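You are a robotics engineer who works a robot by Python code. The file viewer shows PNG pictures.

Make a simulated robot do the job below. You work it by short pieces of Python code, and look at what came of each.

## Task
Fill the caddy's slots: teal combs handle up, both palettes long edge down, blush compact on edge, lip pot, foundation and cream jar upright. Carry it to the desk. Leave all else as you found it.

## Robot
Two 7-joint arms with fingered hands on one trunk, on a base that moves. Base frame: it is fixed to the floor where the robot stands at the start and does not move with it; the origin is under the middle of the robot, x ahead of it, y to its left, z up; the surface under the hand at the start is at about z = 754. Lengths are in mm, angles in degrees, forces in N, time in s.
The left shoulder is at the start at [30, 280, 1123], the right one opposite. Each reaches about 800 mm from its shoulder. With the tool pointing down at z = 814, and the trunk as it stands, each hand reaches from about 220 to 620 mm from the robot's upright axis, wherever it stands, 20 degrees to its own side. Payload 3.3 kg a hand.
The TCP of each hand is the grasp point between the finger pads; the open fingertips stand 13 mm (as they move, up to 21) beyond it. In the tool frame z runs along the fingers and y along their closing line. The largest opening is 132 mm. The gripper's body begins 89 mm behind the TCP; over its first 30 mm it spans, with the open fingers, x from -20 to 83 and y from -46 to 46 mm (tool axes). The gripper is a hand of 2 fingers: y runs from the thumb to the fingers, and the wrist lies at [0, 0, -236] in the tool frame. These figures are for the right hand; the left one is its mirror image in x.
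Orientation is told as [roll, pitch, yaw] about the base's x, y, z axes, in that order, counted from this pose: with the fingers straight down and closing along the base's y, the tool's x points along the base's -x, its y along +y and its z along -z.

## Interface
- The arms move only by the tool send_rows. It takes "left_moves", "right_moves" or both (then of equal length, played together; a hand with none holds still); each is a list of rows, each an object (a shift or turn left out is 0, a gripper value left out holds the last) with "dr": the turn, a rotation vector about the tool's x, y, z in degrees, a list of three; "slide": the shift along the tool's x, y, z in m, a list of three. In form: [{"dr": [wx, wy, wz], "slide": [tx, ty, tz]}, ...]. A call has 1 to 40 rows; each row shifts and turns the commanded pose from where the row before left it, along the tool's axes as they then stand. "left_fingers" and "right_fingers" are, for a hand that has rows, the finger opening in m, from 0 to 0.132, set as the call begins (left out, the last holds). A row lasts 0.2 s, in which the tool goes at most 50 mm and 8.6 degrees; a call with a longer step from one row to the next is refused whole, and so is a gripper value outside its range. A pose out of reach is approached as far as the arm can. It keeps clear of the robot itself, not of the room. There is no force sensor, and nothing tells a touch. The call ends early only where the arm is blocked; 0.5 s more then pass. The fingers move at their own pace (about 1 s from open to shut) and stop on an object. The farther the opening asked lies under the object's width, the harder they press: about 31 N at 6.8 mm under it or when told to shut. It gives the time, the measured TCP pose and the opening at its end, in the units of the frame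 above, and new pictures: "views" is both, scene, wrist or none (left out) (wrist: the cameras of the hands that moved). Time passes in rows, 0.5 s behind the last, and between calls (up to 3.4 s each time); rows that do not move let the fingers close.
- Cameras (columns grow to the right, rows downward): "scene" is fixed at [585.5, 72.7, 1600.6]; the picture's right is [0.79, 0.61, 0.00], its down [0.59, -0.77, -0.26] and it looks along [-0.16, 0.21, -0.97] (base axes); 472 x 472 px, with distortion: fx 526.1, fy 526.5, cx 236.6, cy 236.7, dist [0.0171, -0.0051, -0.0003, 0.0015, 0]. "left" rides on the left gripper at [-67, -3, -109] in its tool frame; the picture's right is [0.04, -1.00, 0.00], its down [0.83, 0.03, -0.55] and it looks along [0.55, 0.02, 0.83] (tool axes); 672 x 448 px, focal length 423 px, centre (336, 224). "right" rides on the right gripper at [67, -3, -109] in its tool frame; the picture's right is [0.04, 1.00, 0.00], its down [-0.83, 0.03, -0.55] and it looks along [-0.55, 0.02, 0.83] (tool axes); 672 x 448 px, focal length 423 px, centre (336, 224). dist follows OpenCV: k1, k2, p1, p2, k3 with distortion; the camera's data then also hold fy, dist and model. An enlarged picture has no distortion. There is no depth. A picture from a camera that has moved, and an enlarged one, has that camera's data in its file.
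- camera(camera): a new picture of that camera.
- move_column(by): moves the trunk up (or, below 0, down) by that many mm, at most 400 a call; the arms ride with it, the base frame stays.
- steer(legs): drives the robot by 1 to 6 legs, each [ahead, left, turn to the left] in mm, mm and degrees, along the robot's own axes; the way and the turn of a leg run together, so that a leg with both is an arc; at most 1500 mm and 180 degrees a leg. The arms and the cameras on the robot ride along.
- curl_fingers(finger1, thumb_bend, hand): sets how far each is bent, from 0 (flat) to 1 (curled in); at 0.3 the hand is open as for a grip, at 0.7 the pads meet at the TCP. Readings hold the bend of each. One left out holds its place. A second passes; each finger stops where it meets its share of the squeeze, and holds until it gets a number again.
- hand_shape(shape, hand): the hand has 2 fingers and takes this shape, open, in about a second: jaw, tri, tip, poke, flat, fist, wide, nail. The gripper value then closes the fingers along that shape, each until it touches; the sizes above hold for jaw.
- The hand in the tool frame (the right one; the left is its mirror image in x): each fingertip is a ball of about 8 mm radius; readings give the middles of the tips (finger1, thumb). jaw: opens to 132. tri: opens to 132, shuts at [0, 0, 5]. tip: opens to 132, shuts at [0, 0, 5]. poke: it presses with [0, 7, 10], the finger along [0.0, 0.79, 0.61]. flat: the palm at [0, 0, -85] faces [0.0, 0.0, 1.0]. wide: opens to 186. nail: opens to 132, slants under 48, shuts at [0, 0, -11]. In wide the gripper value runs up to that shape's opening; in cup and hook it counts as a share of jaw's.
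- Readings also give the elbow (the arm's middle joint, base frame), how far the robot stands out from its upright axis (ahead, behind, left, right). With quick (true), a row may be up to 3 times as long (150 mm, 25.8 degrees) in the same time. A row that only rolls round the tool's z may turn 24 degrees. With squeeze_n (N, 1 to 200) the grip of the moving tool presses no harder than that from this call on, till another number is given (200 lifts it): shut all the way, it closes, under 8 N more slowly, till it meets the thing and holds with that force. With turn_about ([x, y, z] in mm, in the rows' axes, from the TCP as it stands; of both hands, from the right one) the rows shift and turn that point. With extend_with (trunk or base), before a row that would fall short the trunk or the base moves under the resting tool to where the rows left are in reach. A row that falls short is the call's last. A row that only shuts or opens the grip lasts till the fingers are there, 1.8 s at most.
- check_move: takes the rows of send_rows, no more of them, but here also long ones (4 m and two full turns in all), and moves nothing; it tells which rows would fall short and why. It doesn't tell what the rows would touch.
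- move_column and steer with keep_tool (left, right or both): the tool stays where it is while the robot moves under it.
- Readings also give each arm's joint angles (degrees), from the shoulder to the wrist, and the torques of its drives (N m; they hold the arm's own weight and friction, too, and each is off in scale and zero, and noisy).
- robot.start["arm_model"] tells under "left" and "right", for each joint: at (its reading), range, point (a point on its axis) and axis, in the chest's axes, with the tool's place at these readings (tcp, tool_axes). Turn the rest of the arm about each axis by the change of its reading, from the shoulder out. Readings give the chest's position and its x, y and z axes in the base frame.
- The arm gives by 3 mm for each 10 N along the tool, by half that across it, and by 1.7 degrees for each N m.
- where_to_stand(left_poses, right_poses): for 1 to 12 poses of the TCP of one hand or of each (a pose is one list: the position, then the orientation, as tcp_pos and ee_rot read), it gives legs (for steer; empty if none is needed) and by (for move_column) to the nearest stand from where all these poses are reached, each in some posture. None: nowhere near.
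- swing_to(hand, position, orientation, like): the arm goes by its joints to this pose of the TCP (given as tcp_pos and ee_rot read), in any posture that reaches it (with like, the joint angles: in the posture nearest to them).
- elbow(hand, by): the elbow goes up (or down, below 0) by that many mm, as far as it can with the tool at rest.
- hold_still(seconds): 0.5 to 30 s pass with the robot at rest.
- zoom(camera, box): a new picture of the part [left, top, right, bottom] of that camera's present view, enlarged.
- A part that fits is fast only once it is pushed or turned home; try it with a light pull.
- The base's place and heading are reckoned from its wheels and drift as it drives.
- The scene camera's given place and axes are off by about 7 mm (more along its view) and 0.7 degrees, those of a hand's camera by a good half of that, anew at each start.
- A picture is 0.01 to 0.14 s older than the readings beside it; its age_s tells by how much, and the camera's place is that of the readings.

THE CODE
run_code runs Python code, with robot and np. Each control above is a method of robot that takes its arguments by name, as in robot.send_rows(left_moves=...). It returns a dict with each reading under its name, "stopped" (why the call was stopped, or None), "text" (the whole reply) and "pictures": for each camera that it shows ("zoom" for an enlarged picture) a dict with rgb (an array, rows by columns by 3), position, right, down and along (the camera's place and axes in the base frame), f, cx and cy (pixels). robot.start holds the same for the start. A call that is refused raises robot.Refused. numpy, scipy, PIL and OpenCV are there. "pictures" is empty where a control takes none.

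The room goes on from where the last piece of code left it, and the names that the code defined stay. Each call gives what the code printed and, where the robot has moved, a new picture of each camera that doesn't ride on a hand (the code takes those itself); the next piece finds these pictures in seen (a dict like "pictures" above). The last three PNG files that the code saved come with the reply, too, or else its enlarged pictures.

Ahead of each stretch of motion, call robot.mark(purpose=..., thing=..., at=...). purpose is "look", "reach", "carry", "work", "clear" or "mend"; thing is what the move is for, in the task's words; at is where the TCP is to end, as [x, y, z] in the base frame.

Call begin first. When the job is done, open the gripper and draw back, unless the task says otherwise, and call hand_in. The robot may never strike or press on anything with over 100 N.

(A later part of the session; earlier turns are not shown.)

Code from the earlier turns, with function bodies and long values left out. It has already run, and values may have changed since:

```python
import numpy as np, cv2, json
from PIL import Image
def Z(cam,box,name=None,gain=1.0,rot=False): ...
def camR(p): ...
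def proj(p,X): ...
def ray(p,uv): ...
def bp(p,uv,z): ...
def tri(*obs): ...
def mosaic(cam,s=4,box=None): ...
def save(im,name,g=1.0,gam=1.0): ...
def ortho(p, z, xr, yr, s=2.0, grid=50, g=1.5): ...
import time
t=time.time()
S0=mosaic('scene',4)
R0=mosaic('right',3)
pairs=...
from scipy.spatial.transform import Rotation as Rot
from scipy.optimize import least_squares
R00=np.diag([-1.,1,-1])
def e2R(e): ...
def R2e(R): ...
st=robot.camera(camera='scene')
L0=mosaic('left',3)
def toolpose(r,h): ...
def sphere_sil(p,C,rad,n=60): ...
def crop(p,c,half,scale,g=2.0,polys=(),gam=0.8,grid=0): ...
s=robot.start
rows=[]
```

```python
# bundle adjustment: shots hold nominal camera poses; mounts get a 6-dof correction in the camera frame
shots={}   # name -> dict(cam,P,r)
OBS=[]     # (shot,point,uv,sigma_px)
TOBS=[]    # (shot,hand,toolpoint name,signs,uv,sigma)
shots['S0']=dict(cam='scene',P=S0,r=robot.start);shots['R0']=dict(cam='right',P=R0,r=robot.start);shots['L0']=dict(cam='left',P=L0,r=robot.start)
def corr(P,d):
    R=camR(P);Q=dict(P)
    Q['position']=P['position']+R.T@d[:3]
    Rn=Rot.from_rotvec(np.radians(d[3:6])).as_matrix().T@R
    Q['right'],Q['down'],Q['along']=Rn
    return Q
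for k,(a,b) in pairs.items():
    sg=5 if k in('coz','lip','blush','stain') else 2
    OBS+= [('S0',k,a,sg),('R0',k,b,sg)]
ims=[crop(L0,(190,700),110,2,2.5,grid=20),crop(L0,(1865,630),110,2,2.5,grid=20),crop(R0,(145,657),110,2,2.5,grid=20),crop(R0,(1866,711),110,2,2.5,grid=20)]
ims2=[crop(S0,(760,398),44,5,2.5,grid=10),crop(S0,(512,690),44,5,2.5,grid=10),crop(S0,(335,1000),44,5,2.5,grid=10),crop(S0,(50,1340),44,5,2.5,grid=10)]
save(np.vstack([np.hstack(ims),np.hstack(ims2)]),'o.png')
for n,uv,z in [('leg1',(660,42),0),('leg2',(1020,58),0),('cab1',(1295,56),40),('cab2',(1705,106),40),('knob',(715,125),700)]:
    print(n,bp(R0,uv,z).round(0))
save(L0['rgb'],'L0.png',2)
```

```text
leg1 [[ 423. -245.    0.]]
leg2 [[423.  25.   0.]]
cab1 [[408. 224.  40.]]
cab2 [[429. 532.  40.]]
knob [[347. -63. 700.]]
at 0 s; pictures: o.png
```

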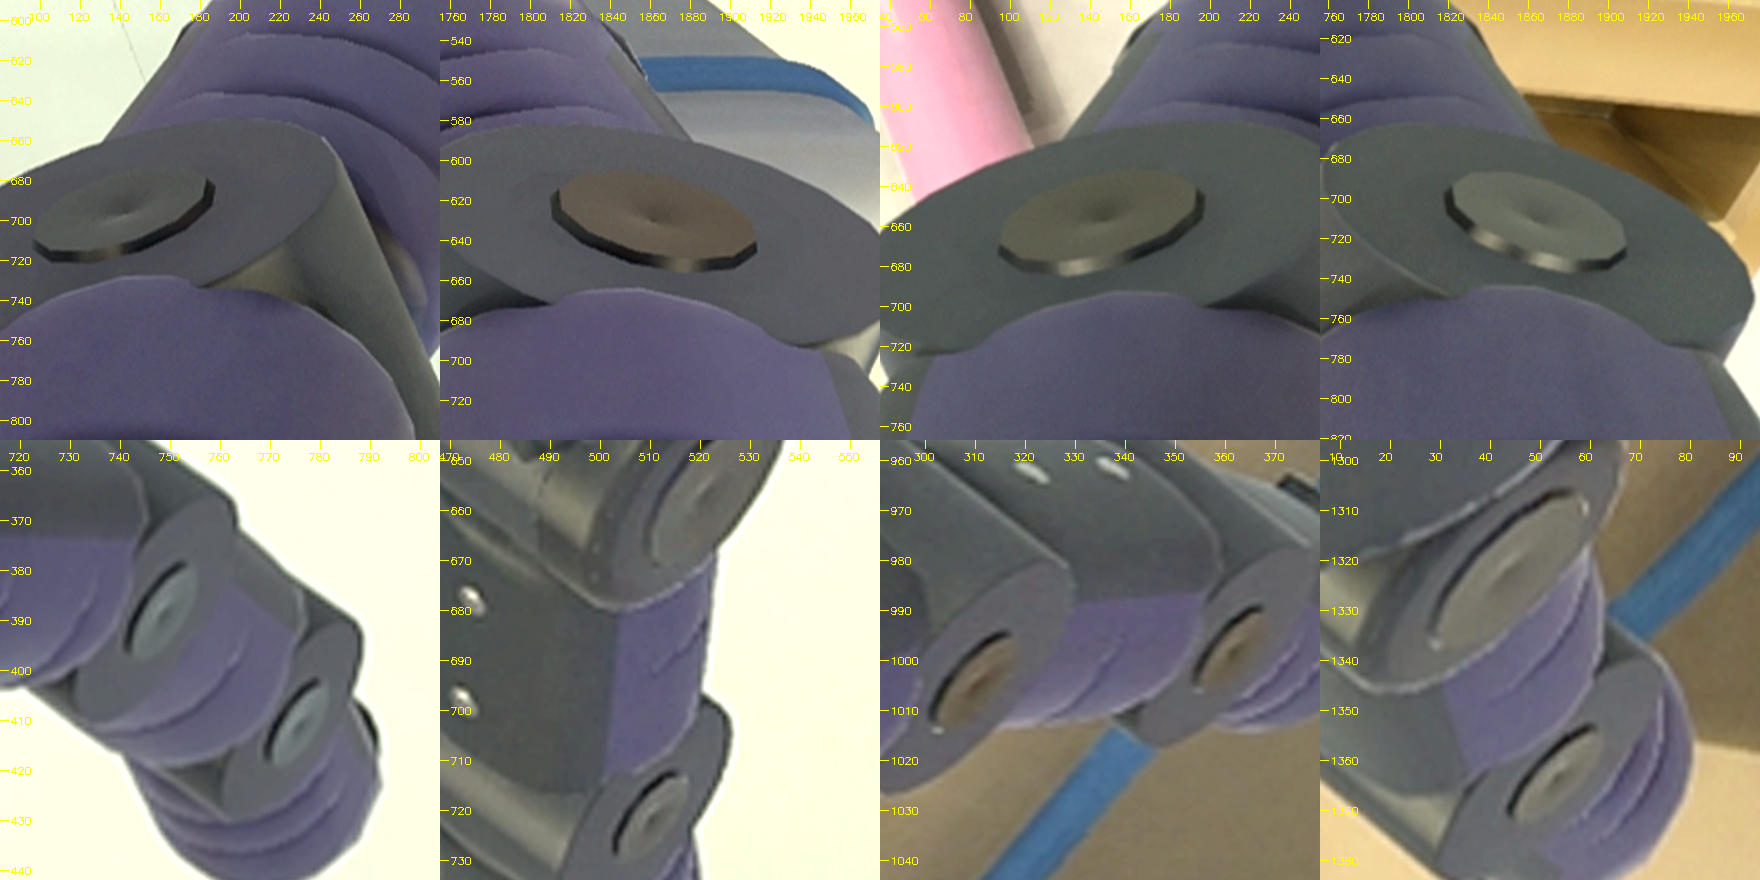

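```python
TOBS=[('L0','left','f',-1,(141,696),2),('L0','left','t',-1,(1861.5,627),2),('R0','right','t',1,(146,654),2),('R0','right','f',1,(1864,708),2),
('S0','left','f',-1,(776,410.2),1),('S0','left','t',-1,(510.8,721.2),1),('S0','right','f',-1,(361.8,998),1),('S0','right','t',-1,(53.6,1363),1)]
OBS+=[('R0','Abot',(1044,452),2)]
CAL={c:np.zeros(6) for c in('scene','left','right')};PTS={};SH={};TP=np.array([10,73,-10,10.5,-73,-10.])
EXTRA=[lambda P,x:[(P['stain'][2]-754)/2.5,(P['Abot'][2]-P['stain'][2])/0.5,(P['Abot'][0]-P['A'][0])/.3,(P['Abot'][1]-P['A'][1])/.3],
 lambda P,x:[(P[k][2]-P['C'][2])/0.4 for k in['D','t1','t2','t3','t4','w1','w2','w3','w4','L1','L4']]+[(P[k][2]-P['A'][2])/0.4 for k in['s1','s4']]]
def shotcam(n):
    s=shots[n];return corr(corr(s['P'],CAL[s['cam']]),SH.get(n,np.zeros(6)))
def BA(verbose=True):
    global TP
    names=sorted({o[1] for o in OBS});sn=[n for n in shots if shots[n]['cam']!='scene' and any(o[0]==n for o in OBS+TOBS)]
    for k in names:
        if k not in PTS:
            ob=[(shotcam(o[0]),o[2]) for o in OBS if o[1]==k]
            PTS[k]=tri(*ob)[0] if len(ob)>1 else bp(ob[0][0],ob[0][1],760)[0]
    x0=np.concatenate([CAL['scene'],CAL['left'],CAL['right'],TP]+[SH.get(n,np.zeros(6)) for n in sn]+[PTS[k] for k in names])
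    by={}
    for o in OBS: by.setdefault(o[0],[]).append(o)
    def un(x):
        cal={'scene':x[:6],'left':x[6:12],'right':x[12:18]};tp=x[18:24]
        sh={n:x[24+6*i:30+6*i] for i,n in enumerate(sn)};o=24+6*len(sn)
        return cal,tp,sh,{k:x[o+3*i:o+3*i+3] for i,k in enumerate(names)}
    def f(x,det=False):
        cal,tp,sh,P=un(x);r=[];D={}
        r+=list(cal['scene']/[5,5,8,.5,.5,.5])+list(cal['left']/[2.5,2.5,3,.3,.3,.3])+list(cal['right']/[2.5,2.5,3,.3,.3,.3])
        r+=[(tp[0]-10)/1.5,(tp[3]-10.5)/1.5,(tp[1]-73)/4,(tp[4]+73)/4,(tp[1]+tp[4])/2,(tp[2]+10)/6,(tp[5]+10)/6]
        for n in sn: r+=list(sh[n]/[.5,.5,.5,.1,.1,.1])
        cams={}
        for n,s in shots.items():
            if n in by or any(o[0]==n for o in TOBS):
                c0=corr(s['P'],cal[s['cam']]);cams[n]=(c0,corr(c0,sh[n]) if n in sh else c0)
        for n,ob in by.items():
            e=proj(cams[n][1],[P[o[1]] for o in ob])-np.array([o[2] for o in ob]);D[n]=dict(zip([o[1] for o in ob],e.round(1)))
            r+=list((e/np.array([o[3] for o in ob])[:,None]).ravel())
        for n,h,w,sg,uv,sig in TOBS:
            q=(tp[:3] if w=='f' else tp[3:])*[sg,1,1]
            s=shots[n]
            if s['cam']=='scene': T,R=toolpose(s['r'],h)
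            else:
                R=camR(s['P']).T@CAMT[h][1];T=s['P']['position']-R@CAMT[h][0]
            e=proj(cams[n][0],T+R@q)[0]-uv;r+=list(e/(sig*1.5));D.setdefault(n,{})[h+w]=e.round(1)
        for g in EXTRA: r+=list(g(P,x))
        return D if det else np.array(r)
    sol=least_squares(f,x0,loss='soft_l1',f_scale=2)
    cal,tp,sh,P=un(sol.x);CAL.update(cal);SH.update(sh);PTS.update(P);TP=tp
    cov=np.linalg.pinv(sol.jac.T@sol.jac);sd=un(np.sqrt(np.diag(cov)))
    if verbose:
        print('cost',sol.cost,len(sol.fun));print({k:v.round(2) for k,v in CAL.items()},TP.round(1));print('sd',{k:v.round(2) for k,v in sd[0].items()})
        print({k:v.round(2) for k,v in sh.items()})
        for n,d in f(sol.x,True).items(): print(n,{k:tuple(map(float,v)) for k,v in d.items() if np.abs(v).max()>2.5})
        for k in names: print(k,P[k].round(1),sd[3][k].round(1))
CAMT={}
for h,P in(('left',L0),('right',R0)):
    T,R=toolpose(robot.start,h);CAMT[h]=[R.T@(P['position']-T),camR(P)@R]
# mirror-average the nominal mounts
M=np.diag([-1,1,1.]);pos=np.array([66.6,-2.9,-108.3])
Rr=CAMT['right'][1];Rl=np.diag([-1,1,1.])@CAMT['left'][1]@M
U,_,Vt=np.linalg.svd(Rr+Rl);Rm=U@Vt;print(Rm)
CAMT={'right':[pos,Rm],'left':[M@pos,np.diag([-1,1,1.])@Rm@M]}
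BA()
```

```text
[[ 0.04107865  0.9991549  -0.00142661]
 [-0.83336199  0.03347459 -0.55171301]
 [-0.551199    0.02385251  0.8340328 ]]
cost 17.49680506765228 164
{'scene': array([ 4.37,  1.51, -7.07, -0.5 ,  0.3 ,  0.42]), 'left': array([ 0.87, -0.93,  2.85,  0.03,  0.03,  0.15]), 'right': array([ 0.41, -2.14,  2.69,  0.23, -0.21,  0.26])} [  9.4  70.4 -18.8   9.3 -70.4 -17.9]
sd {'scene': array([3.97, 3.71, 2.38, 0.28, 0.32, 0.13]), 'left': array([1.19, 1.14, 1.67, 0.29, 0.29, 0.19]), 'right': array([1.13, 1.27, 1.66, 0.28, 0.2 , 0.16])}
{'R0': array([ 0.11, -0.02,  0.16,  0.02, -0.01,  0.01]), 'L0': array([ 0.,  0., -0.,  0.,  0.,  0.])}
S0 {'lab3': (0.9, -4.0), 'stain': (-5.9, -1.2)}
R0 {'lab3': (-3.2, 0.5), 'stain': (1.5, 4.0)}
L0 {}
A [406.2  24.4 787.9] [0.9 1.2 2.2]
Abot [406.3  24.4 755.8] [1.  1.2 2.3]
C [487.7  18.4 816.2] [1.  1.1 2.1]
D [524.9  15.3 816.1] [1.2 1.1 2.1]
L1 [505.3 137.9 816.1] [1.  1.1 2.1]
L4 [528.9 136.3 816.2] [1.1 1.1 2.1]
blush [703.2 260.3 765.8] [2.7 2.3 3.9]
coz [607.4   5.  774.6] [2.3 1.7 3.6]
lab1 [596.5 123.3 767.1] [1.5 1.2 2.7]
lab2 [608.1 168.3 766.6] [1.5 1.3 2.8]
lab3 [634.1 162.7 768.1] [1.7 1.4 2.9]
lab4 [623.3 116.5 767.6] [1.6 1.2 2.8]
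lip [697.2 206.8 770.3] [2.6 2.1 3.8]
s1 [472.  149.3 788. ] [1.1 1.2 2.3]
s4 [489.8 148.4 787.9] [1.2 1.2 2.3]
stain [466.2 -60.  755.7] [1.8 1.8 2.3]
t1 [503.9  25.1 816.3] [1.1 1.1 2.1]
t2 [506.9  58.2 816. ] [1.1 1.1 2.1]
t3 [514.6  57.7 816.2] [1.1 1.1 2.1]
t4 [511.9  24.4 816.4] [1.1 1.1 2.1]
w1 [506.9  68.3 816.2] [1.1 1.1 2.1]
w2 [510.9 124.1 816.1] [1.1 1.1 2.1]
w3 [519.9 123.8 816.3] [1.1 1.1 2.1]
w4 [515.8  67.8 816.3] [1.1 1.1 2.1]
at 0 s; pictures: none, as the robot has not moved
```

```python
Sc=shotcam('S0');Rc=shotcam('R0')
save(np.vstack([ortho(Sc,816.1,(480,550),(0,280),5,10,1.8),ortho(Sc,788,(395,500),(0,280),5,10,1.8)]),'z1.png')
save(ortho(Sc,768,(540,775),(-70,320),4,10,1.8),'z2.png')
save(ortho(Sc,760,(400,560),(280,540),5,10,1.8),'z3.png')
```

```text
at 0 s; pictures: z1.png, z2.png, z3.png
```

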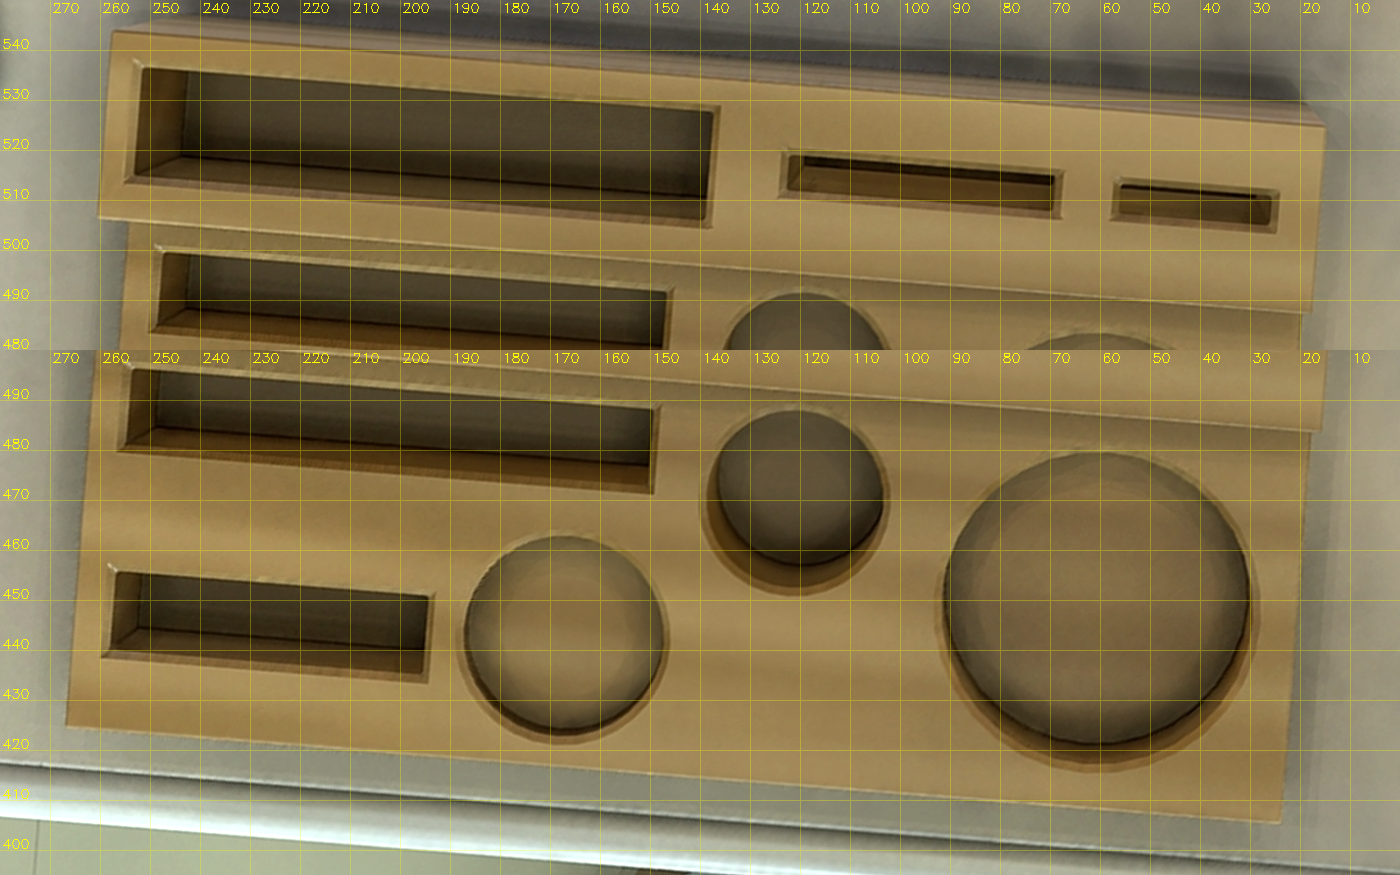

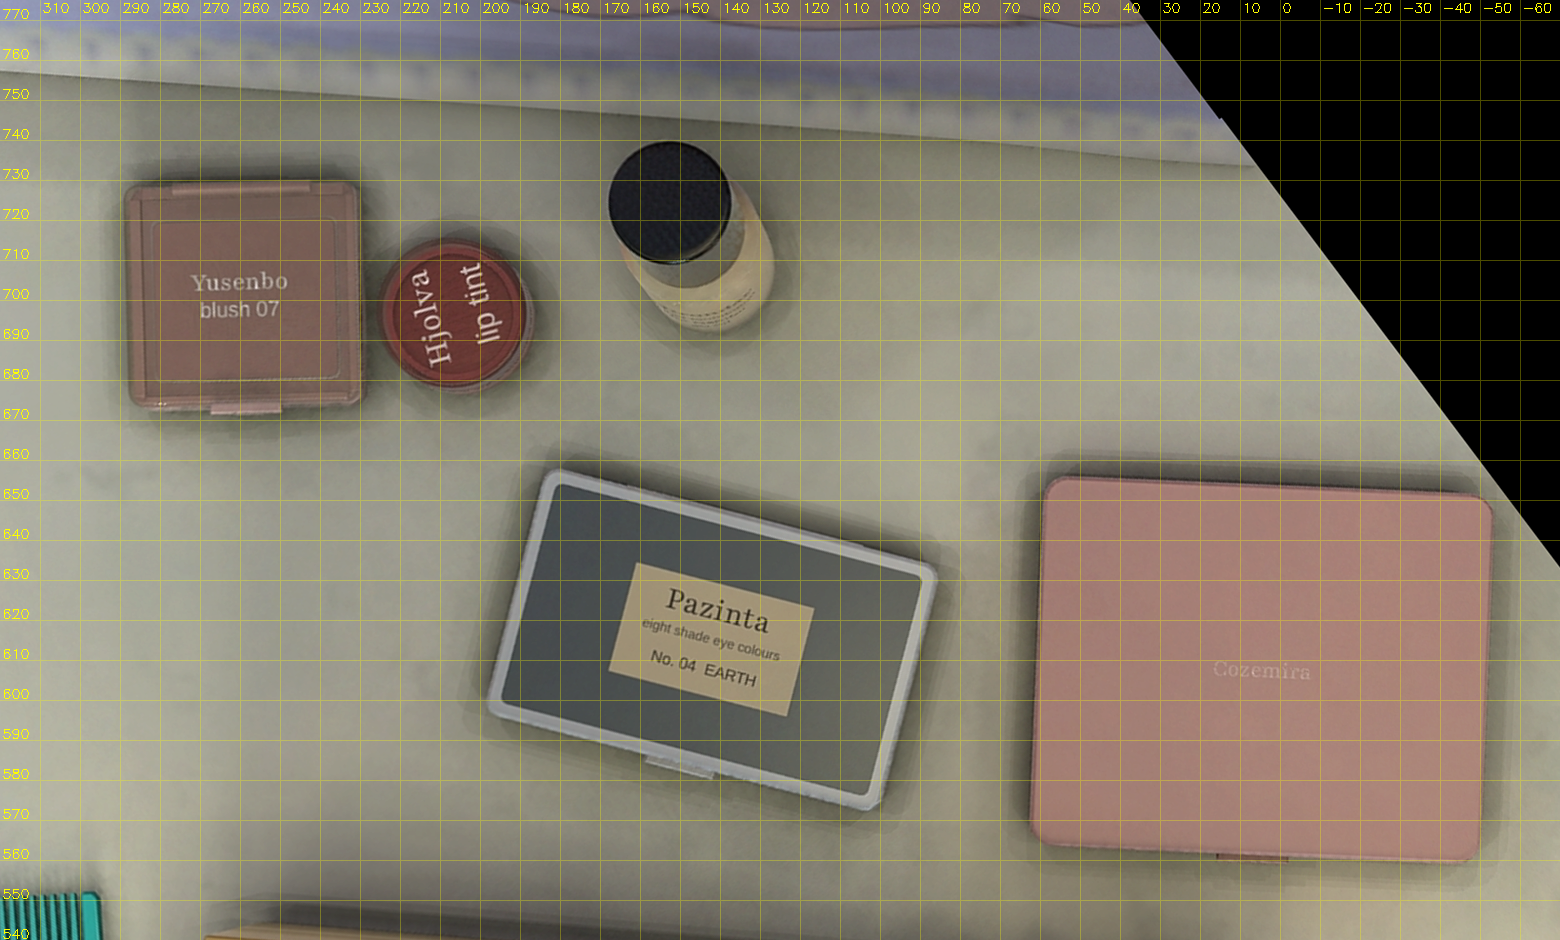

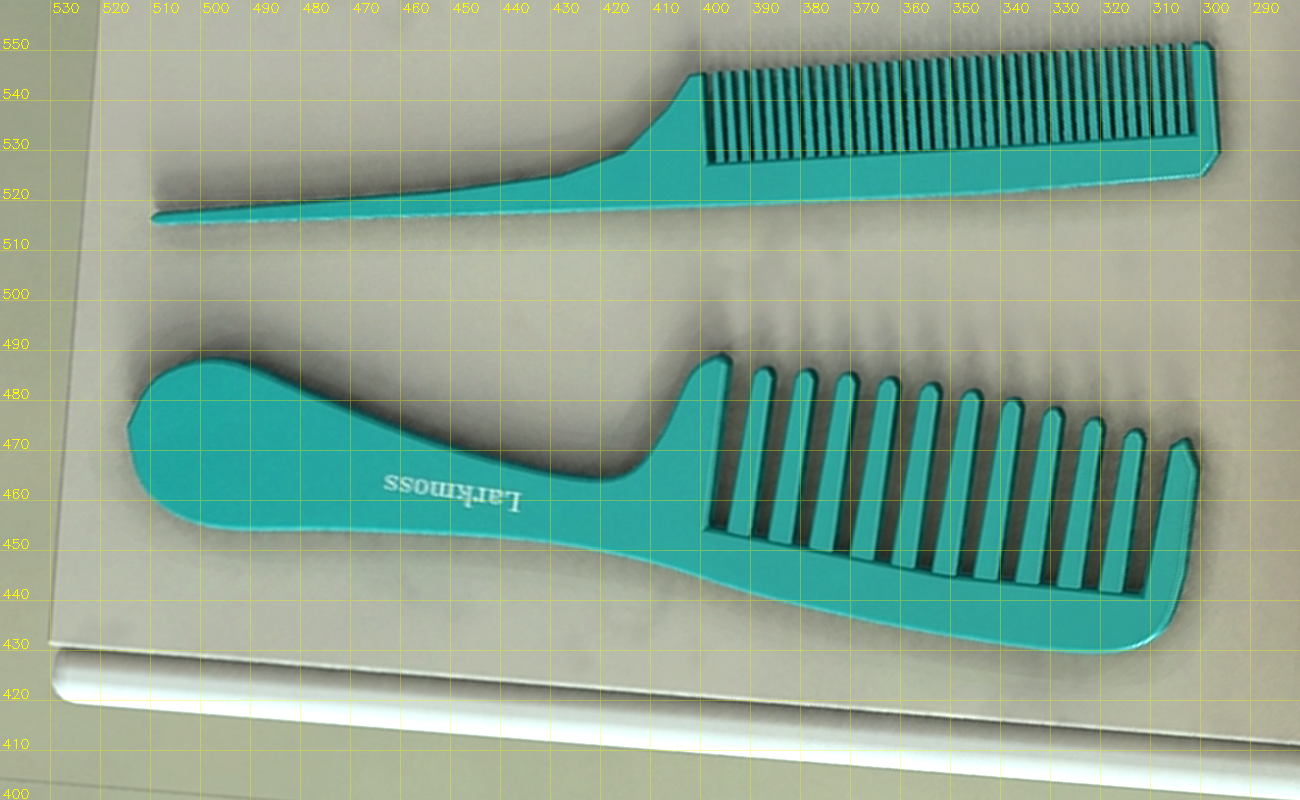

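```python
print('hem S',bp(Sc,[(1884,950),(1600,1310),(1300,1690),(1150,1870)],755).round(0))
for z in (755,770,790,810):
    print(z,'S',bp(Sc,[(1600,1310),(1300,1690),(1150,1870)],z).round(0)[:,:2].tolist(),'R',bp(Rc,[(365,1190),(750,1218),(1000,1238),(1260,1257),(1500,1268),(1680,1280)],z).round(0)[:,:2].tolist())
def circ(c,r,z,n=60):
    t=np.linspace(0,2*np.pi,n);return np.c_[c[0]+r*np.cos(t),c[1]+r*np.sin(t),np.full(n,z)]
def fitcirc(P,uv,z=None,r=None,x0=None):
    def f(x):
        zz=z if z is not None else x[2]; rr=r if r is not None else x[2]
        Q=bp(P,uv,zz);return np.hypot(Q[:,0]-x[0],Q[:,1]-x[1])-rr
    q=bp(P,uv,z if z is not None else 800).mean(0)
    s=least_squares(f,[q[0],q[1],20 if z is not None else 800]);return s.x.round(1),s.fun.round(1)
print('cream base',fitcirc(Rc,[(605,1043),(640,1051),(670,1072),(685,1100)],r=None,z=756))
print('cream top',fitcirc(Rc,[(471,1203),(490,1172),(550,1160),(620,1175),(659,1215),(640,1255),(583,1270),(520,1257)],r=29.2))
print('powder base',fitcirc(Rc,[(400,868),(440,843),(485,836),(540,845),(590,875),(617,930)],z=756))
print('powder top',fitcirc(Rc,[(340,975),(365,935),(450,914),(540,930),(598,990),(575,1055),(498,1082),(400,1055)],r=36))
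save(Rc['rgb'][780:,250:1750][::-1,::-1],'z1.png',1.8)
def pose(p,theta,yaw=0,flip=False):
    # fingers lean by theta toward the heading yaw; flip: rolled by 180 about the fingers
    R=Rot.from_euler('z',yaw,degrees=True).as_matrix()@Rot.from_euler('y',-theta,degrees=True).as_matrix()@R00
    if flip: R=R@np.diag([-1,-1,1.])
    return np.array(p,float),R
def pl(ps): return list(map(float,ps[0]))+list(map(float,R2e(ps[1])))
for nm,h,ps in [('cream','right',pose((665,-125,797),30)),('big','left',pose((585,5,765),35,-2)),('found','left',pose((708,142,830),45)),('lip','left',pose((697,207,766),45,-65)),('blush','left',pose((688,260,764),45))]:
    r=robot.where_to_stand(**{h+'_poses':[pl(ps)]});print(nm,r['text'])
```

```text
hem S [[774. 487. 755.]
 [759. 290. 755.]
 [745.  98. 755.]
 [736.  12. 755.]]
755 S [[759.0, 290.0], [745.0, 98.0], [736.0, 12.0]] R [[717.0, -218.0], [730.0, -73.0], [739.0, 24.0], [748.0, 128.0], [752.0, 225.0], [758.0, 300.0]]
770 S [[756.0, 286.0], [742.0, 98.0], [733.0, 13.0]] R [[695.0, -206.0], [707.0, -69.0], [716.0, 23.0], [724.0, 122.0], [728.0, 214.0], [733.0, 285.0]]
790 S [[752.0, 281.0], [738.0, 97.0], [730.0, 14.0]] R [[665.0, -191.0], [676.0, -63.0], [684.0, 23.0], [692.0, 114.0], [696.0, 200.0], [701.0, 266.0]]
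810 S [[748.0, 276.0], [735.0, 97.0], [727.0, 16.0]] R [[635.0, -175.0], [645.0, -57.0], [653.0, 22.0], [661.0, 106.0], [664.0, 185.0], [668.0, 246.0]]
cream base (array([ 656.8, -118.3,   27.8]), array([-0.1,  0.3, -0.3,  0.1]))
cream top (array([ 647.6, -115.3,  809.5]), array([ 0. ,  0.3, -0.7,  0.3,  0.2, -0.3,  0.1, -0. ]))
powder base (array([ 572., -138.,   35.]), array([ 0.5, -0.5, -0.4,  0.4,  0.4, -0.3]))
powder top (array([ 565.4, -133.4,  795.3]), array([ 1. , -0.6, -2. ,  1.5,  1. , -1.6,  0. ,  0.3]))
cream legs: [[75.0, 75.0, 0.0]]
by: -100.0
big legs: [[0.0, 0.0, -15.0]]
by: -100.0
found legs: [[75.0, 0.0, 0.0]]
by: -100.0
lip legs: [[75.0, 75.0, 0.0], [0.0, 0.0, -15.0]]
by: -100.0
blush legs: [[75.0, 0.0, 0.0]]
by: -100.0
at 0 s; pictures: scene, z1.png
```

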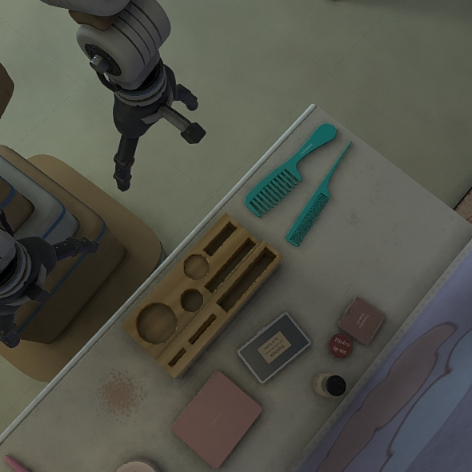

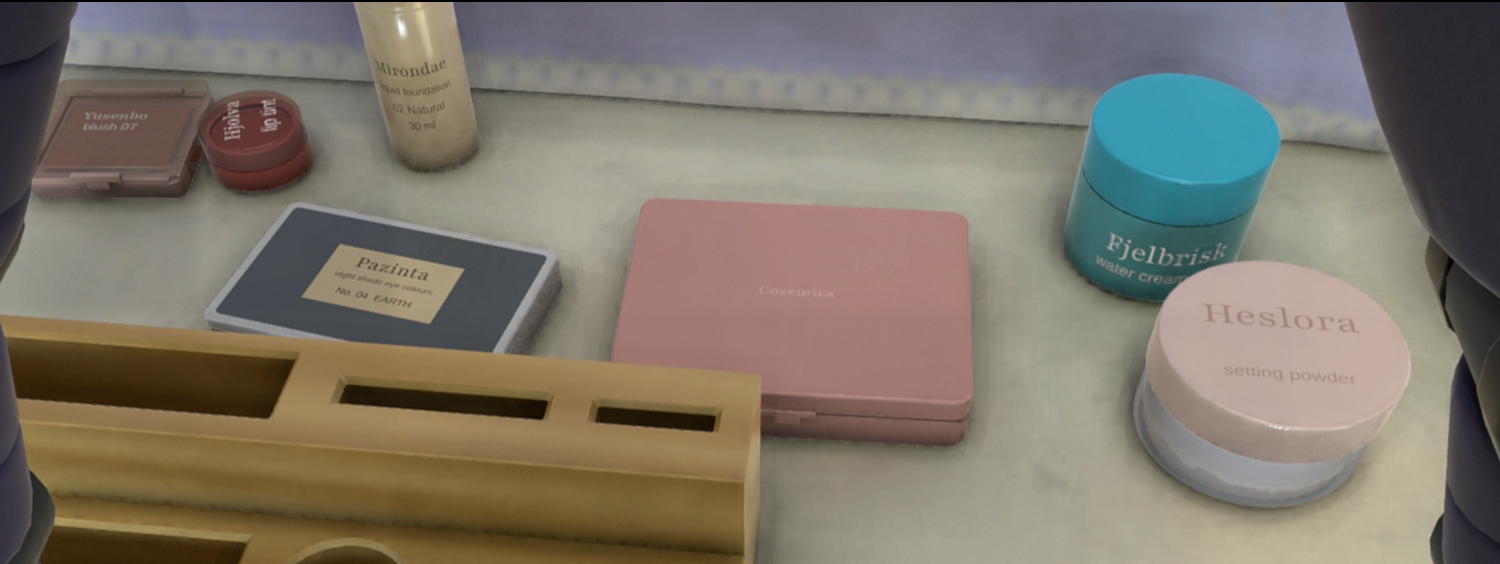

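```python
AM=robot.start['arm_model']
def fk(h,q):
    m=AM[h];R=np.eye(3);t=np.zeros(3);pts=[];axs=[]
    for i in range(7):
        a=np.array(m['axis'][i]);a/=np.linalg.norm(a);p=np.array(m['point'][i])
        pts.append(R@p+t);axs.append(R@a)
        Ri=Rot.from_rotvec(a*np.radians(q[i]-m['at'][i])).as_matrix()
        t=R@(p-Ri@p)+t;R=R@Ri
    U,_,Vt=np.linalg.svd(np.array(m['tool_axes']).T)
    return R@np.array(m['tcp'])+t,R@(U@Vt),np.array(pts),np.array(axs)
def chest(r,dx=0,dy=0,dz=0,dyaw=0):
    U,_,Vt=np.linalg.svd(np.array(r['chest axes']).T)
    return np.array(r['chest position'])+[dx,dy,dz],Rot.from_euler('z',dyaw,degrees=True).as_matrix()@U@Vt
def ik(h,ps,ch,q0=None,it=120,wc=0.15):
    lo,hi=np.array(AM[h]['range']).T;mid=(lo+hi)/2;half=(hi-lo)/2
    q=np.array(AM[h]['at'] if q0 is None else q0,float)
    p=ch[1].T@(ps[0]-ch[0]);R=ch[1].T@ps[1]
    for k in range(it):
        T,Rt,P,A=fk(h,q)
        e=np.r_[(p-T)/200,Rot.from_matrix(R@Rt.T).as_rotvec()]
        J=np.vstack([np.cross(A,T-P).T/200,A.T])
        u=(q-mid)/half
        W=np.ones(7)
        for _ in range(3):
            Jw=J*W;Ji=W[:,None]*Jw.T@np.linalg.inv(Jw@Jw.T+1e-3*np.eye(6))
            g=-wc*u**7/half*60*W*(k<it-15)
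            dq=Ji@e+(np.eye(7)-Ji@J)@g
            bl=((q>=hi-1e-6)&(dq>0))|((q<=lo+1e-6)&(dq<0))
            if not bl.any():break
            W[bl]=0
        dq=np.degrees(dq);dq*=min(1,15/max(1e-9,np.abs(dq).max()))
        q=np.clip(q+dq,lo,hi)
    T,Rt,P,A=fk(h,q)
    err=np.linalg.norm(p-T)+3*np.degrees(Rot.from_matrix(R@Rt.T).magnitude())
    return q,err,(ch[1]@P.T).T+ch[0]
ch0=chest(robot.start)
for h in('left','right'):
    T,R,P,A=fk(h,robot.start[h+'_joint angles']);print(ch0[1]@T+ch0[0],R2e(ch0[1]@R))
CY=-4.4
tests=[('cream pick','right',pose((656,-118,795),30,5)),('cream place','right',pose((448,61,812),30,30)),
('big pick','left',pose((585,5,765),35,-2)),('big place','left',pose((521,195,835),55,CY,True)),
('small pick','left',pose((598,149,764),35,-14)),('small place','left',pose((485,203,810),55,CY,True)),
('lip pick','left',pose((697,207,766),45,-65)),('lip place','left',pose((442,168,792),45,-30)),
('blush pick','left',pose((688,260,764),45)),('blush place','left',pose((445,228,810),45,CY,True)),
('found pick','left',pose((708,142,820),45,-4)),('found place','left',pose((470,121,825),45,-10)),
('wide pick','left',pose((457,420,760),0,-94)),('tail pick','left',pose((530,400,760),0,-87)),('comb place','left',pose((513,96,880),90,CY)),('comb over','left',pose((508,41,940),90,CY))]
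def seed(h,ps,ch):
    best=None
    for q0 in ([30,20,0,90,0,0,-90],[30,20,0,90,0,0,90],[90,30,-70,100,-40,20,-90],[90,30,-70,100,-40,20,90]):
        q,e,P=ik(h,ps,ch,q0,60)
        if best is None or e<best[1]-0.5: best=(q,e,P)
        if e<0.5:break
    return best
for stand in [(0,0,0),(0,0,-150),(70,50,-100)]:
    print(stand);ch=chest(robot.start,*stand)
    for nm,h,ps in tests:
        q,e,P=seed(h,ps,ch);print('  %-12s'%nm,round(e,1),q.round(0),'elbow',P[3].round(0))
```

```text
[317.10041205 253.65805535 943.15879778] [-0.00822455 -0.16631617  0.07919595]
[341.12170531  12.99491073 946.90884587] [ 0.05195788 -0.11874214  0.04820958]
(0, 0, 0)
  cream pick   0.0 [ 60. -13. -14.  40.   6. -69. -82.] elbow [ 280. -207.  991.]
  cream place  0.0 [  36.  -18.  -52.   87.   42.  -94. -106.] elbow [ 190. -169.  905.]
  big pick     0.0 [  76.  -14.  -83.   37.  -52.  -41. -150.] elbow [ 295.  184. 1047.]
  big place    0.0 [  16.    5.  -28.  116.   37.  -70. -103.] elbow [118. 294. 844.]
  small pick   0.0 [  82.   19.  -97.   69.  -46.  -25. -152.] elbow [ 308.  348. 1066.]
  small place  0.0 [   6.    5.  -27.  121.   37.  -66. -106.] elbow [ 71. 295. 833.]
  lip pick     72.7 [  77.    8. -124.    6.   -7.   59.  172.] elbow [ 306.  299. 1030.]
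  lip place    0.0 [  73.   50.  -96.  123.  -31.  -44. -166.] elbow [ 224.  487. 1049.]
  blush pick   0.0 [  82.   18. -108.   48.  -28.  -18. -152.] elbow [ 307.  347. 1060.]
  blush place  0.0 [  7.  16. -25. 129.  18. -84. -82.] elbow [ 76. 352. 842.]
  found pick   0.0 [  86.   -2. -106.   28.  -37.  -12. -152.] elbow [ 316.  242. 1081.]
  found place  0.0 [  96.   17. -111.  116.  -68.  -50.  -94.] elbow [ 316.  340. 1130.]
  wide pick    0.0 [  94.   -6.  110.   65.   72.   10. -155.] elbow [ 322.  279. 1121.]
  tail pick    0.0 [  92.   12.  145.   26.   57.   47. -140.] elbow [ 311.  357. 1097.]
  comb place   0.0 [  4.  -4. -40. 104.  37. -13.  78.] elbow [ 57. 244. 834.]
  comb over    0.0 [  97.   -1. -133.  108.    3. -103. -140.] elbow [ 320.  253. 1122.]
(0, 0, -150)
  cream pick   0.0 [ 72. -14. -13.  49.  11. -89. -87.] elbow [ 301. -202.  896.]
  cream place  0.0 [ 121.   -8. -101.   86.  -65.    1.   68.] elbow [ 282. -212. 1103.]
  big pick     0.0 [  98.  -15.  -82.   41.  -75.  -29. -132.] elbow [302. 180. 999.]
  big place    0.0 [  39.   12.  -29.  125.   18. -102.  -80.] elbow [220. 326. 755.]
  small pick   0.0 [ 102.   20.  -94.   77.  -65.  -15. -139.] elbow [ 310.  353. 1014.]
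  small place  0.0 [  32.   16.  -30.  134.   15. -102.  -74.] elbow [188. 350. 736.]
  lip pick     39.8 [  92.   10. -135.    9.    0.   68. -170.] elbow [319. 313. 946.]
  lip place    0.0 [ 103.   48.  -88.  134.  -66.  -26. -128.] elbow [ 243.  477. 1010.]
  blush pick   0.0 [  95.   24.  -92.   60.  -52.  -22. -152.] elbow [306. 375. 984.]
  blush place  0.0 [ 132.   33. -119.  138.  -68.  -28.   97.] elbow [ 237.  421. 1124.]
  found pick   0.0 [ 103.   -1.  -96.   32.  -55.  -11. -153.] elbow [ 316.  251. 1019.]
  found place  0.0 [ 130.   16. -113.  124.  -65.  -22.  -83.] elbow [ 265.  335. 1137.]
  wide pick    0.0 [ 120.   -4.  120.   74.   71.   33. -162.] elbow [ 296.  283. 1093.]
  tail pick    0.0 [ 114.   11.  147.   37.   65.   60. -138.] elbow [ 302.  353. 1050.]
  comb place   0.0 [ 109.   15. -128.  124.    7.  -99. -150.] elbow [ 310.  333. 1034.]
  comb over    0.0 [  91.   14.  -92.  120.  -12. -102. -166.] elbow [318. 323. 962.]
(70, 50, -100)
  cream pick   0.0 [  50.   -5.  -18.   85.   14. -102.  -90.] elbow [ 329. -195.  845.]
  cream place  0.0 [ 121.   -1. -104.  115.  -63.  -10.   87.] elbow [ 358. -194. 1155.]
  big pick     0.0 [  98.  -20.  -98.   56.  -75.  -25. -106.] elbow [ 362.  204. 1041.]
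  big place    0.0 [ 131.   -3. -130.  135.  -70.  -42.  134.] elbow [ 338.  295. 1188.]
  small pick   0.0 [  99.   16.  -98.   94.  -67.  -26. -119.] elbow [ 386.  386. 1047.]
  small place  0.0 [ 131.  -19. -137.  143.  -76.  -46.  161.] elbow [ 324.  217. 1171.]
  lip pick     0.0 [ 100.   18. -142.   47.    6.   43. -166.] elbow [ 382.  405. 1038.]
  lip place    6.0 [ 137.    7. -147.  144.  -19.  -47. -103.] elbow [ 326.  352. 1206.]
  blush pick   0.0 [  81.   28.  -78.   83.  -60.  -44. -143.] elbow [366. 441. 974.]
  blush place  23.1 [  19.    8.  -29.  144.  -11. -115.  -54.] elbow [205. 360. 751.]
  found pick   0.0 [  92.    6.  -80.   63.  -65.  -39. -141.] elbow [ 392.  336. 1021.]
  found place  0.0 [ 133.   -8. -117.  132.  -67.  -26.  -52.] elbow [ 326.  267. 1196.]
  wide pick    0.0 [ 123.   48. -126.  104.  -73.   16.  138.] elbow [ 292.  531. 1114.]
  tail pick    0.0 [ 115.  -16.  122.   81.   68.   25. -151.] elbow [ 370.  275. 1116.]
  comb place   0.0 [  5. -13. -61. 122.  62. -20.  49.] elbow [124. 242. 745.]
  comb over    3.8 [ 22. -23. -72. 115.  84. -23.  42.] elbow [190. 193. 781.]
at 0 s; pictures: none, as the robot has not moved
```

```python
def Rz(a):return Rot.from_euler('z',a,degrees=True).as_matrix()
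def Ry(a):return Rot.from_euler('y',a,degrees=True).as_matrix()
def Rx(a):return Rot.from_euler('x',a,degrees=True).as_matrix()
# pose vector: x,y,z,lean,heading,roll,bank
def V(p,th=0,yaw=0,roll=0,bank=0): return np.array([*p,th,yaw,roll,bank],float)
def VR(v): return Rz(v[4])@Rx(v[6])@Ry(-v[3])@R00@Rz(v[5])
def back(v,d): w=v.copy();w[:3]-=d*VR(v)[:,2];return w
def up(v,dz,dx=0,dy=0): w=v.copy();w[:3]+=[dx,dy,dz];return w
cmd={'left':V(robot.start['left_tcp_pos']),'right':V(robot.start['right_tcp_pos'])}
def torows(vs):
    rows=[]
    for a,b in zip(vs[:-1],vs[1:]):
        Ra=VR(a);rows.append({'dr':np.degrees(Rot.from_matrix(Ra.T@VR(b)).as_rotvec()).round(4).tolist(),'slide':(Ra.T@(b[:3]-a[:3])/1000).round(6).tolist()})
    return rows
def path(v0,wps,blend=0.9,n=None):
    # wps: pose vectors or (pose, mm per row); corners are rounded, ends eased
    ts=[0];vs=[v0]
    for w in wps:
        v,sp=(w if isinstance(w,tuple) else (w,42))
        a=vs[-1];sub=[a+(v-a)*u for u in np.linspace(0,1,13)]
        ang=sum(np.degrees(Rot.from_matrix(VR(p).T@VR(q)).magnitude()) for p,q in zip(sub[:-1],sub[1:]))
        ts.append(ts[-1]+max(np.linalg.norm(v[:3]-a[:3])/sp,ang/7.8,0.05));vs.append(v)
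    ts=np.array(ts);vs=np.array(vs)
    N=int(np.ceil(ts[-1]+2*blend)) if n is None else n
    assert N>=ts[-1]+2*blend-1e-6,(N,ts[-1])
    tt=np.linspace(-blend,ts[-1]+blend,N+1);off=np.linspace(-blend,blend,21)
    out=np.array([[np.interp(t+off,ts,vs[:,k]).mean() for k in range(7)] for t in tt]);out[0]=v0;out[-1]=vs[-1]
    return out
last={}
def rep(r,hs=('left','right')):
    if r.get('stopped'): print('STOPPED',r['stopped']);print(r['text'])
    for h in hs:
        T,R=toolpose(r,h)
        print(h,'t',r['time_s'],'tcp',T,'err',(T-cmd[h][:3]).round(1),'rot err',np.degrees(Rot.from_matrix(R@VR(cmd[h]).T).as_rotvec()).round(2),'w',r[h+'_gripper_width'],'q',r[h+'_joint angles'],'elb',r[h+'_elbow'])
def go(left=None,right=None,lf=None,rf=None,blend=0.9,**kw):
    W={h:w for h,w in(('left',left),('right',right)) if w is not None}
    n=max(len(path(cmd[h],w,blend))-1 for h,w in W.items())
    PP={h:path(cmd[h],w,blend,n) for h,w in W.items()}
    for i in range(0,n,40):
        a=dict(kw)
        for h in W: a[h+'_moves']=torows(PP[h][i:i+41])
        if lf is not None:a['left_fingers']=lf/1000
        if rf is not None:a['right_fingers']=rf/1000
        r=robot.send_rows(**a)
        for h in W: cmd[h]=PP[h][min(i+40,n)].copy()
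        last['r']=r
        if r.get('stopped') or 'short' in r['text']: print(r['text']);break
    print('rows',n);rep(r,W.keys());return r
def grip(h,w,n=1,**kw):
    r=robot.send_rows(**{h+'_moves':[{'dr':[0,0,0],'slide':[0,0,0]}]*n,h+'_fingers':w/1000},**kw);last['r']=r
    rep(r,[h]);print(r[h+'_fingertips'],r[h+'_bend']);return r
def chk(h,wps,v0=None):
    vs=[cmd[h]]
    for w in wps:
        v=w[0] if isinstance(w,tuple) else w
        a=vs[-1];k=int(max(1,np.ceil(np.abs(v[3:]-a[3:]).max()/50)))
        vs+=[a+(v-a)*(i+1)/k for i in range(k)]
    r=robot.check_move(**{h+'_moves':torows(vs)});print(len(vs)-1,r['text']);return r
cp=V((656,-118,795),30,8);cpl=V((448,61,810),30,25)
chk('right',[back(cp,90),cp,up(cp,110,-40),up(cpl,60),cpl,back(cpl,80),V((350,-230,950),10,0)])
sp=V((600,149,764),28,-14);spl=V((485,203,809),62,CY,180)
bl=V((683,260,764),45,1);blp=V((445,228,814),45,CY,180)
for sg in(1,-1):
    spl[5]=blp[5]=180*sg
    chk('left',[back(sp,100),sp,up(sp,130,-30),up(spl,90),spl,back(spl,60),up(back(bl,100),40),bl,up(bl,120,-50),up(blp,80),blp])
lp=V((702,203,766),45,0);lpl=V((442,168,796),45,37)
chk('left',[back(lp,100),lp,up(lp,120,-60),up(lpl,80),lpl])
bg=V((594,5,765),30,-2);bgl=V((521,195,839),60,CY,180)
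fp=V((708,142,845),45,-8);fpl=V((470,121,850),45,-10)
for sg in(1,-1):
    bgl[5]=180*sg
    chk('left',[back(bg,100),bg,up(bg,150,-30),up(bgl,100),bgl,back(bgl,60),up(back(fp,100),40),fp,up(fp,130,-60),up(fpl,130),fpl])
tc=V((532,400,757),0,93);tcl=V((509,41,870),90,CY)
chk('left',[up(tc,80),tc,up(tc,150),up(tcl,80),tcl])
```

```text
7 every row is in reach
right fingertips at the last pose, as now bent (base frame): [[350.0, -158.0, 946.0], [350.0, -306.0, 946.0]]
20 left hand would fall short: row 5, 6, 7, 8, 9, 10, 11, 12, 17, 18, 19, 20 (row 5: joint 3, 7 at its end (1 is at the shoulder); short by 8.0 mm and 13.0 degrees; another posture of the arm reaches the last pose; with extend_with the robot looks for a place from which the rows are in reach)
left fingertips at the last pose, as now bent (base frame): [[442.0, 153.0, 812.0], [453.0, 301.0, 812.0]]
20 every row is in reach
left fingertips at the last pose, as now bent (base frame): [[442.0, 153.0, 812.0], [453.0, 301.0, 812.0]]
5 left hand would fall short: row 4, 5 (row 4: the arm would meet the other arm; short by 71.0 mm and 13.0 degrees; the last pose is in reach with the trunk moved by 50.0 mm; with extend_with the robot looks for a place from which the rows are in reach)
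left fingertips at the last pose, as now bent (base frame): [[399.0, 228.0, 794.0], [489.0, 109.0, 794.0]]
17 left hand would fall short: row 1, 2, 3, 4, 5, 6, 7, 16 (row 1: the arm would meet the other arm; short by 107.0 mm and 10.0 degrees; another posture of the arm reaches the last pose; with extend_with the robot looks for a place from which the rows are in reach)
left fingertips at the last pose, as now bent (base frame): [[485.0, 192.0, 848.0], [460.0, 45.0, 848.0]]
17 left hand would fall short: row 1, 2, 3, 4, 5 (row 1: the arm would meet the other arm; short by 107.0 mm and 10.0 degrees; another posture of the arm reaches the last pose; with extend_with the robot looks for a place from which the rows are in reach)
left fingertips at the last pose, as now bent (base frame): [[485.0, 192.0, 848.0], [460.0, 45.0, 848.0]]
7 left hand would fall short: row 4, 5, 6, 7 (row 4: joint 3 at its end (1 is at the shoulder); short by 30.0 mm and 0.0 degrees; another posture of the arm reaches the last pose; with extend_with the robot looks for a place from which the rows are in reach)
left fingertips at the last pose, as now bent (base frame): [[519.0, 113.0, 871.0], [507.0, -35.0, 871.0]]
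at 0 s; pictures: scene
```

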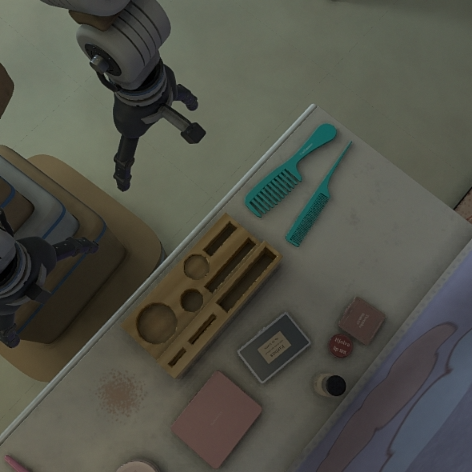

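```python
def shot(name,cam,s=3,box=None):
    P=mosaic(cam,s,box);shots[name]=dict(cam=cam,P=P,r=last['r']);return shotcam(name)
robot.mark(purpose='reach',thing='cream jar',at=[656,-118,795])
r=go(right=[up(back(cp,150),10),(back(cp,75),30)],rf=90)
R1=shot('R1','right',2)
save(R1['rgb'][::-1,::-1],'z1.png',1.8)
print(r['text'])
```

```text
rows 12
right t 3.5 tcp [ 619.1 -124.3  859.6] err [ 0.2 -1.1 -0.4] rot err [-0.13  0.28  0.25] w 86.5 q [107.2, 3.5, -122.5, 62.2, -50.0, 2.6, 56.4] elb [316.4, -274.9, 1180.3]
time_s: 3.5
left_tcp_pos: [321.9, 254.6, 940.9]
left_ee_rot: [-0.2, 0.1, 0.0]
left_gripper_width: 131.9
left_shape: jaw
left_bend: [0.3, 0.3]
left_fingertips: [[0.5, 74.1, 5.3], [0.2, -74.6, 4.8]]
left_joint angles: [125.7, 39.7, -100.8, 126.3, -83.6, 26.3, -94.2]
left_joint torques: [9.06, -1.82, 5.65, -1.54, 0.03, 0.15, -0.05]
left_elbow: [234.2, 445.2, 1252.3]
right_tcp_pos: [619.1, -124.3, 859.6]
right_ee_rot: [-0.1, -29.7, 8.3]
right_gripper_width: 86.5
right_shape: jaw
right_bend: [0.43, 0.44]
right_fingertips: [[-0.3, 51.6, 5.2], [-0.2, -54.5, 5.3]]
right_joint angles: [107.2, 3.5, -122.5, 62.2, -50.0, 2.6, 56.4]
right_joint torques: [15.05, 0.81, 2.34, -3.08, 0.24, -0.27, 0.0]
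right_elbow: [316.4, -274.9, 1180.3]
right joints allow a turn about the tool's z of: [290.0, -240.0]
trunk travel left (down, up): [-405.0, 356.0]
robot x, y, heading: [2.2, 1.0, -0.2]
stands out: [641.0, 280.0, 510.0, 349.0]
chest position: [14.5, 0.4, 1124.5]
chest axes: [[0.9985, 0.0, -0.0539], [0.0, 1.0, -0.0008], [0.0539, 0.0008, 0.9985]]
at 4 s; pictures: scene, z1.png
```

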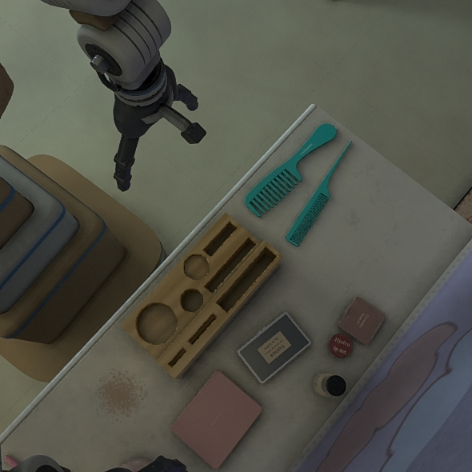

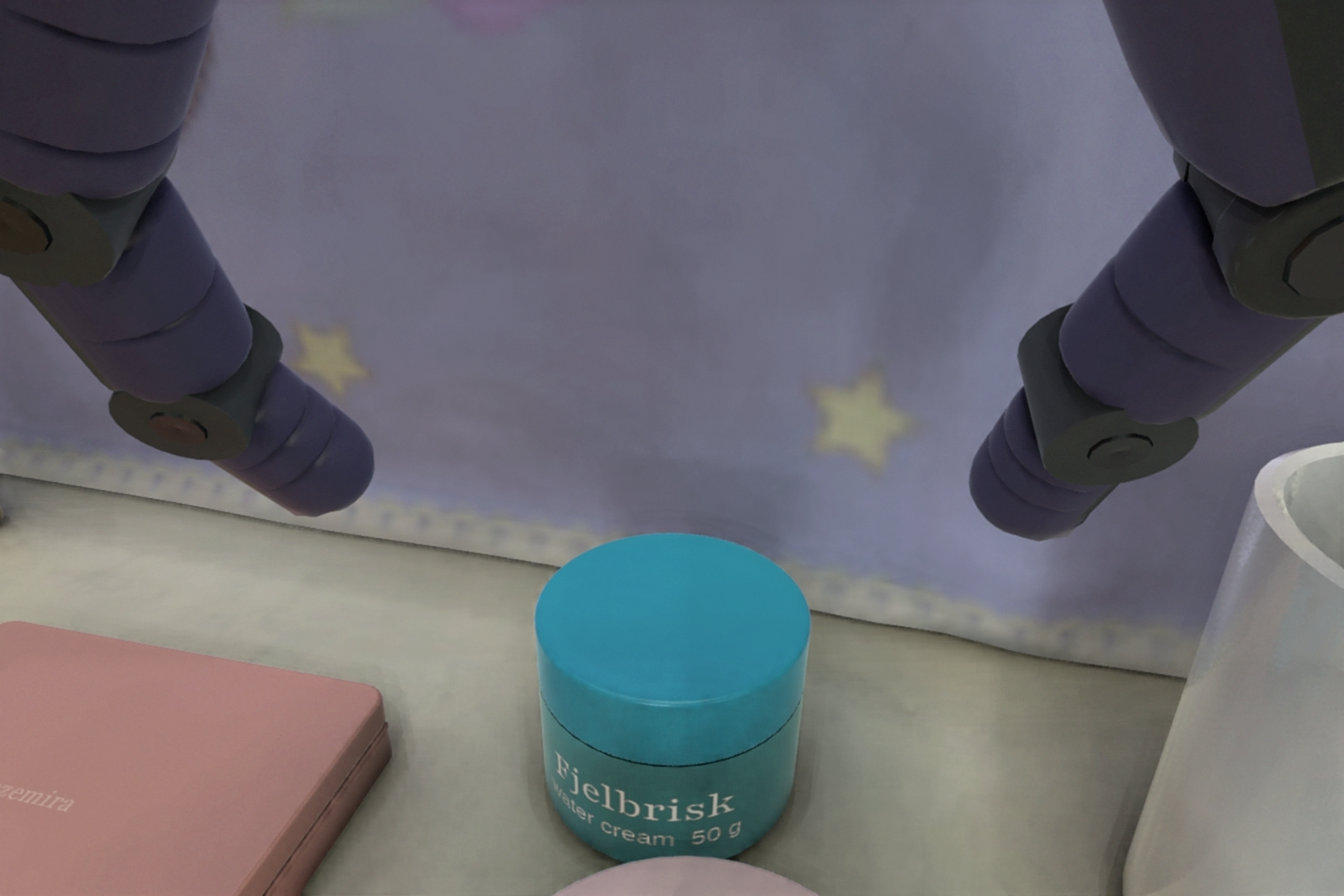

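```python
def fl(P,uv):
    H,W=P['rgb'].shape[:2];return np.array([W-1,H-1])-np.array(uv,float)
top1=fl(R1,[(535,620),(560,568),(620,539),(675,533),(740,545),(790,578),(811,628),(780,676),(680,704),(580,679)])
top0=[(471,1203),(490,1172),(550,1160),(620,1175),(659,1215),(640,1255),(583,1270),(520,1257)]
def fitring(views,x0):
    def f(x): return np.concatenate([np.hypot(*(bp(P,uv,x[2])[:,:2]-x[:2]).T)-x[3] for P,uv in views])
    s=least_squares(f,x0);return s.x.round(1),s.fun.round(1)
print(fitring([(R1,top1),(Rc,top0)],[650,-118,805,29]))
print(fitcirc(R1,top1,r=29),fitcirc(R1,fl(R1,[(548,800),(570,835),(610,858),(740,852),(775,825),(795,785)]),z=756))
print('cup',bp(R1,fl(R1,[(1125,880)]),756),[bp(R1,fl(R1,[(1255,485),(1300,450),(1320,570)]),z).round(0).tolist() for z in(830,850,870)])
print('pal corner',tri((R1,fl(R1,(378,690))),(Rc,(786,1126))))
```

```text
(array([ 656.7, -118.6,  803.4,   29.8]), array([ 0.2, -0. , -0.3, -0.3, -0.2, -0.5,  0.3,  0.3, -0.2, -0.3,  0.1,
        0.3, -0.8,  0.3,  0.4, -0.1,  0.4,  0.3]))
(array([ 653. , -119.2,  806.2]), array([ 0.3,  0.1, -0.1, -0. ,  0. , -0.4,  0.3,  0.3, -0.2, -0.3])) (array([ 658.7, -117.9,   31.3]), array([-0.3,  0.4, -0. , -0.2, -0. ,  0.1]))
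cup [[ 643.6510359  -219.91267199  756.        ]] [[[690.0, -241.0, 830.0], [711.0, -260.0, 830.0], [657.0, -239.0, 830.0]], [[649.0, -219.0, 850.0], [665.0, -233.0, 850.0], [623.0, -217.0, 850.0]], [[608.0, -196.0, 870.0], [620.0, -206.0, 870.0], [590.0, -195.0, 870.0]]]
pal corner (array([645.77499652, -50.82486982, 776.20093259]), [np.float64(0.6276675020270595), np.float64(0.6276675020268941)])
at 4 s; pictures: none, as the robot has not moved
```

```python
def tipat(p,th,yaw,roll=0,bank=0,d=5): return back(V(p,th,yaw,roll,bank),d)
cp=tipat((656.5,-118.6,790),30,8)
robot.mark(purpose='reach',thing='cream jar',at=cp[:3].tolist())
go(right=[(cp,25)],blend=0.7)
r=grip('right',0,squeeze_n=20)
R2=shot('R2','right',2);save(R2['rgb'][::-1,::-1],'z1.png',1.8)
```

```text
rows 5
right t 5.6 tcp [ 651.4 -121.6  794.2] err [-2.6 -2.7 -0.1] rot err [-0.21  0.27  0.2 ] w 86.5 q [93.9, -6.5, -128.8, 34.9, -43.1, 10.5, 48.1] elb [320.3, -226.0, 1111.9]
right t 7.7 tcp [ 651.  -121.5  793.9] err [-3.  -2.6 -0.4] rot err [0.09 0.01 0.05] w 53.6 q [94.1, -5.6, -128.1, 36.5, -42.9, 9.3, 48.4] elb [316.0, -228.1, 1113.9]
[[0.0, 33.9, 5.2], [0.0, -35.8, 4.6]] [0.54, 0.53]
at 8 s; pictures: scene, z1.png
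```

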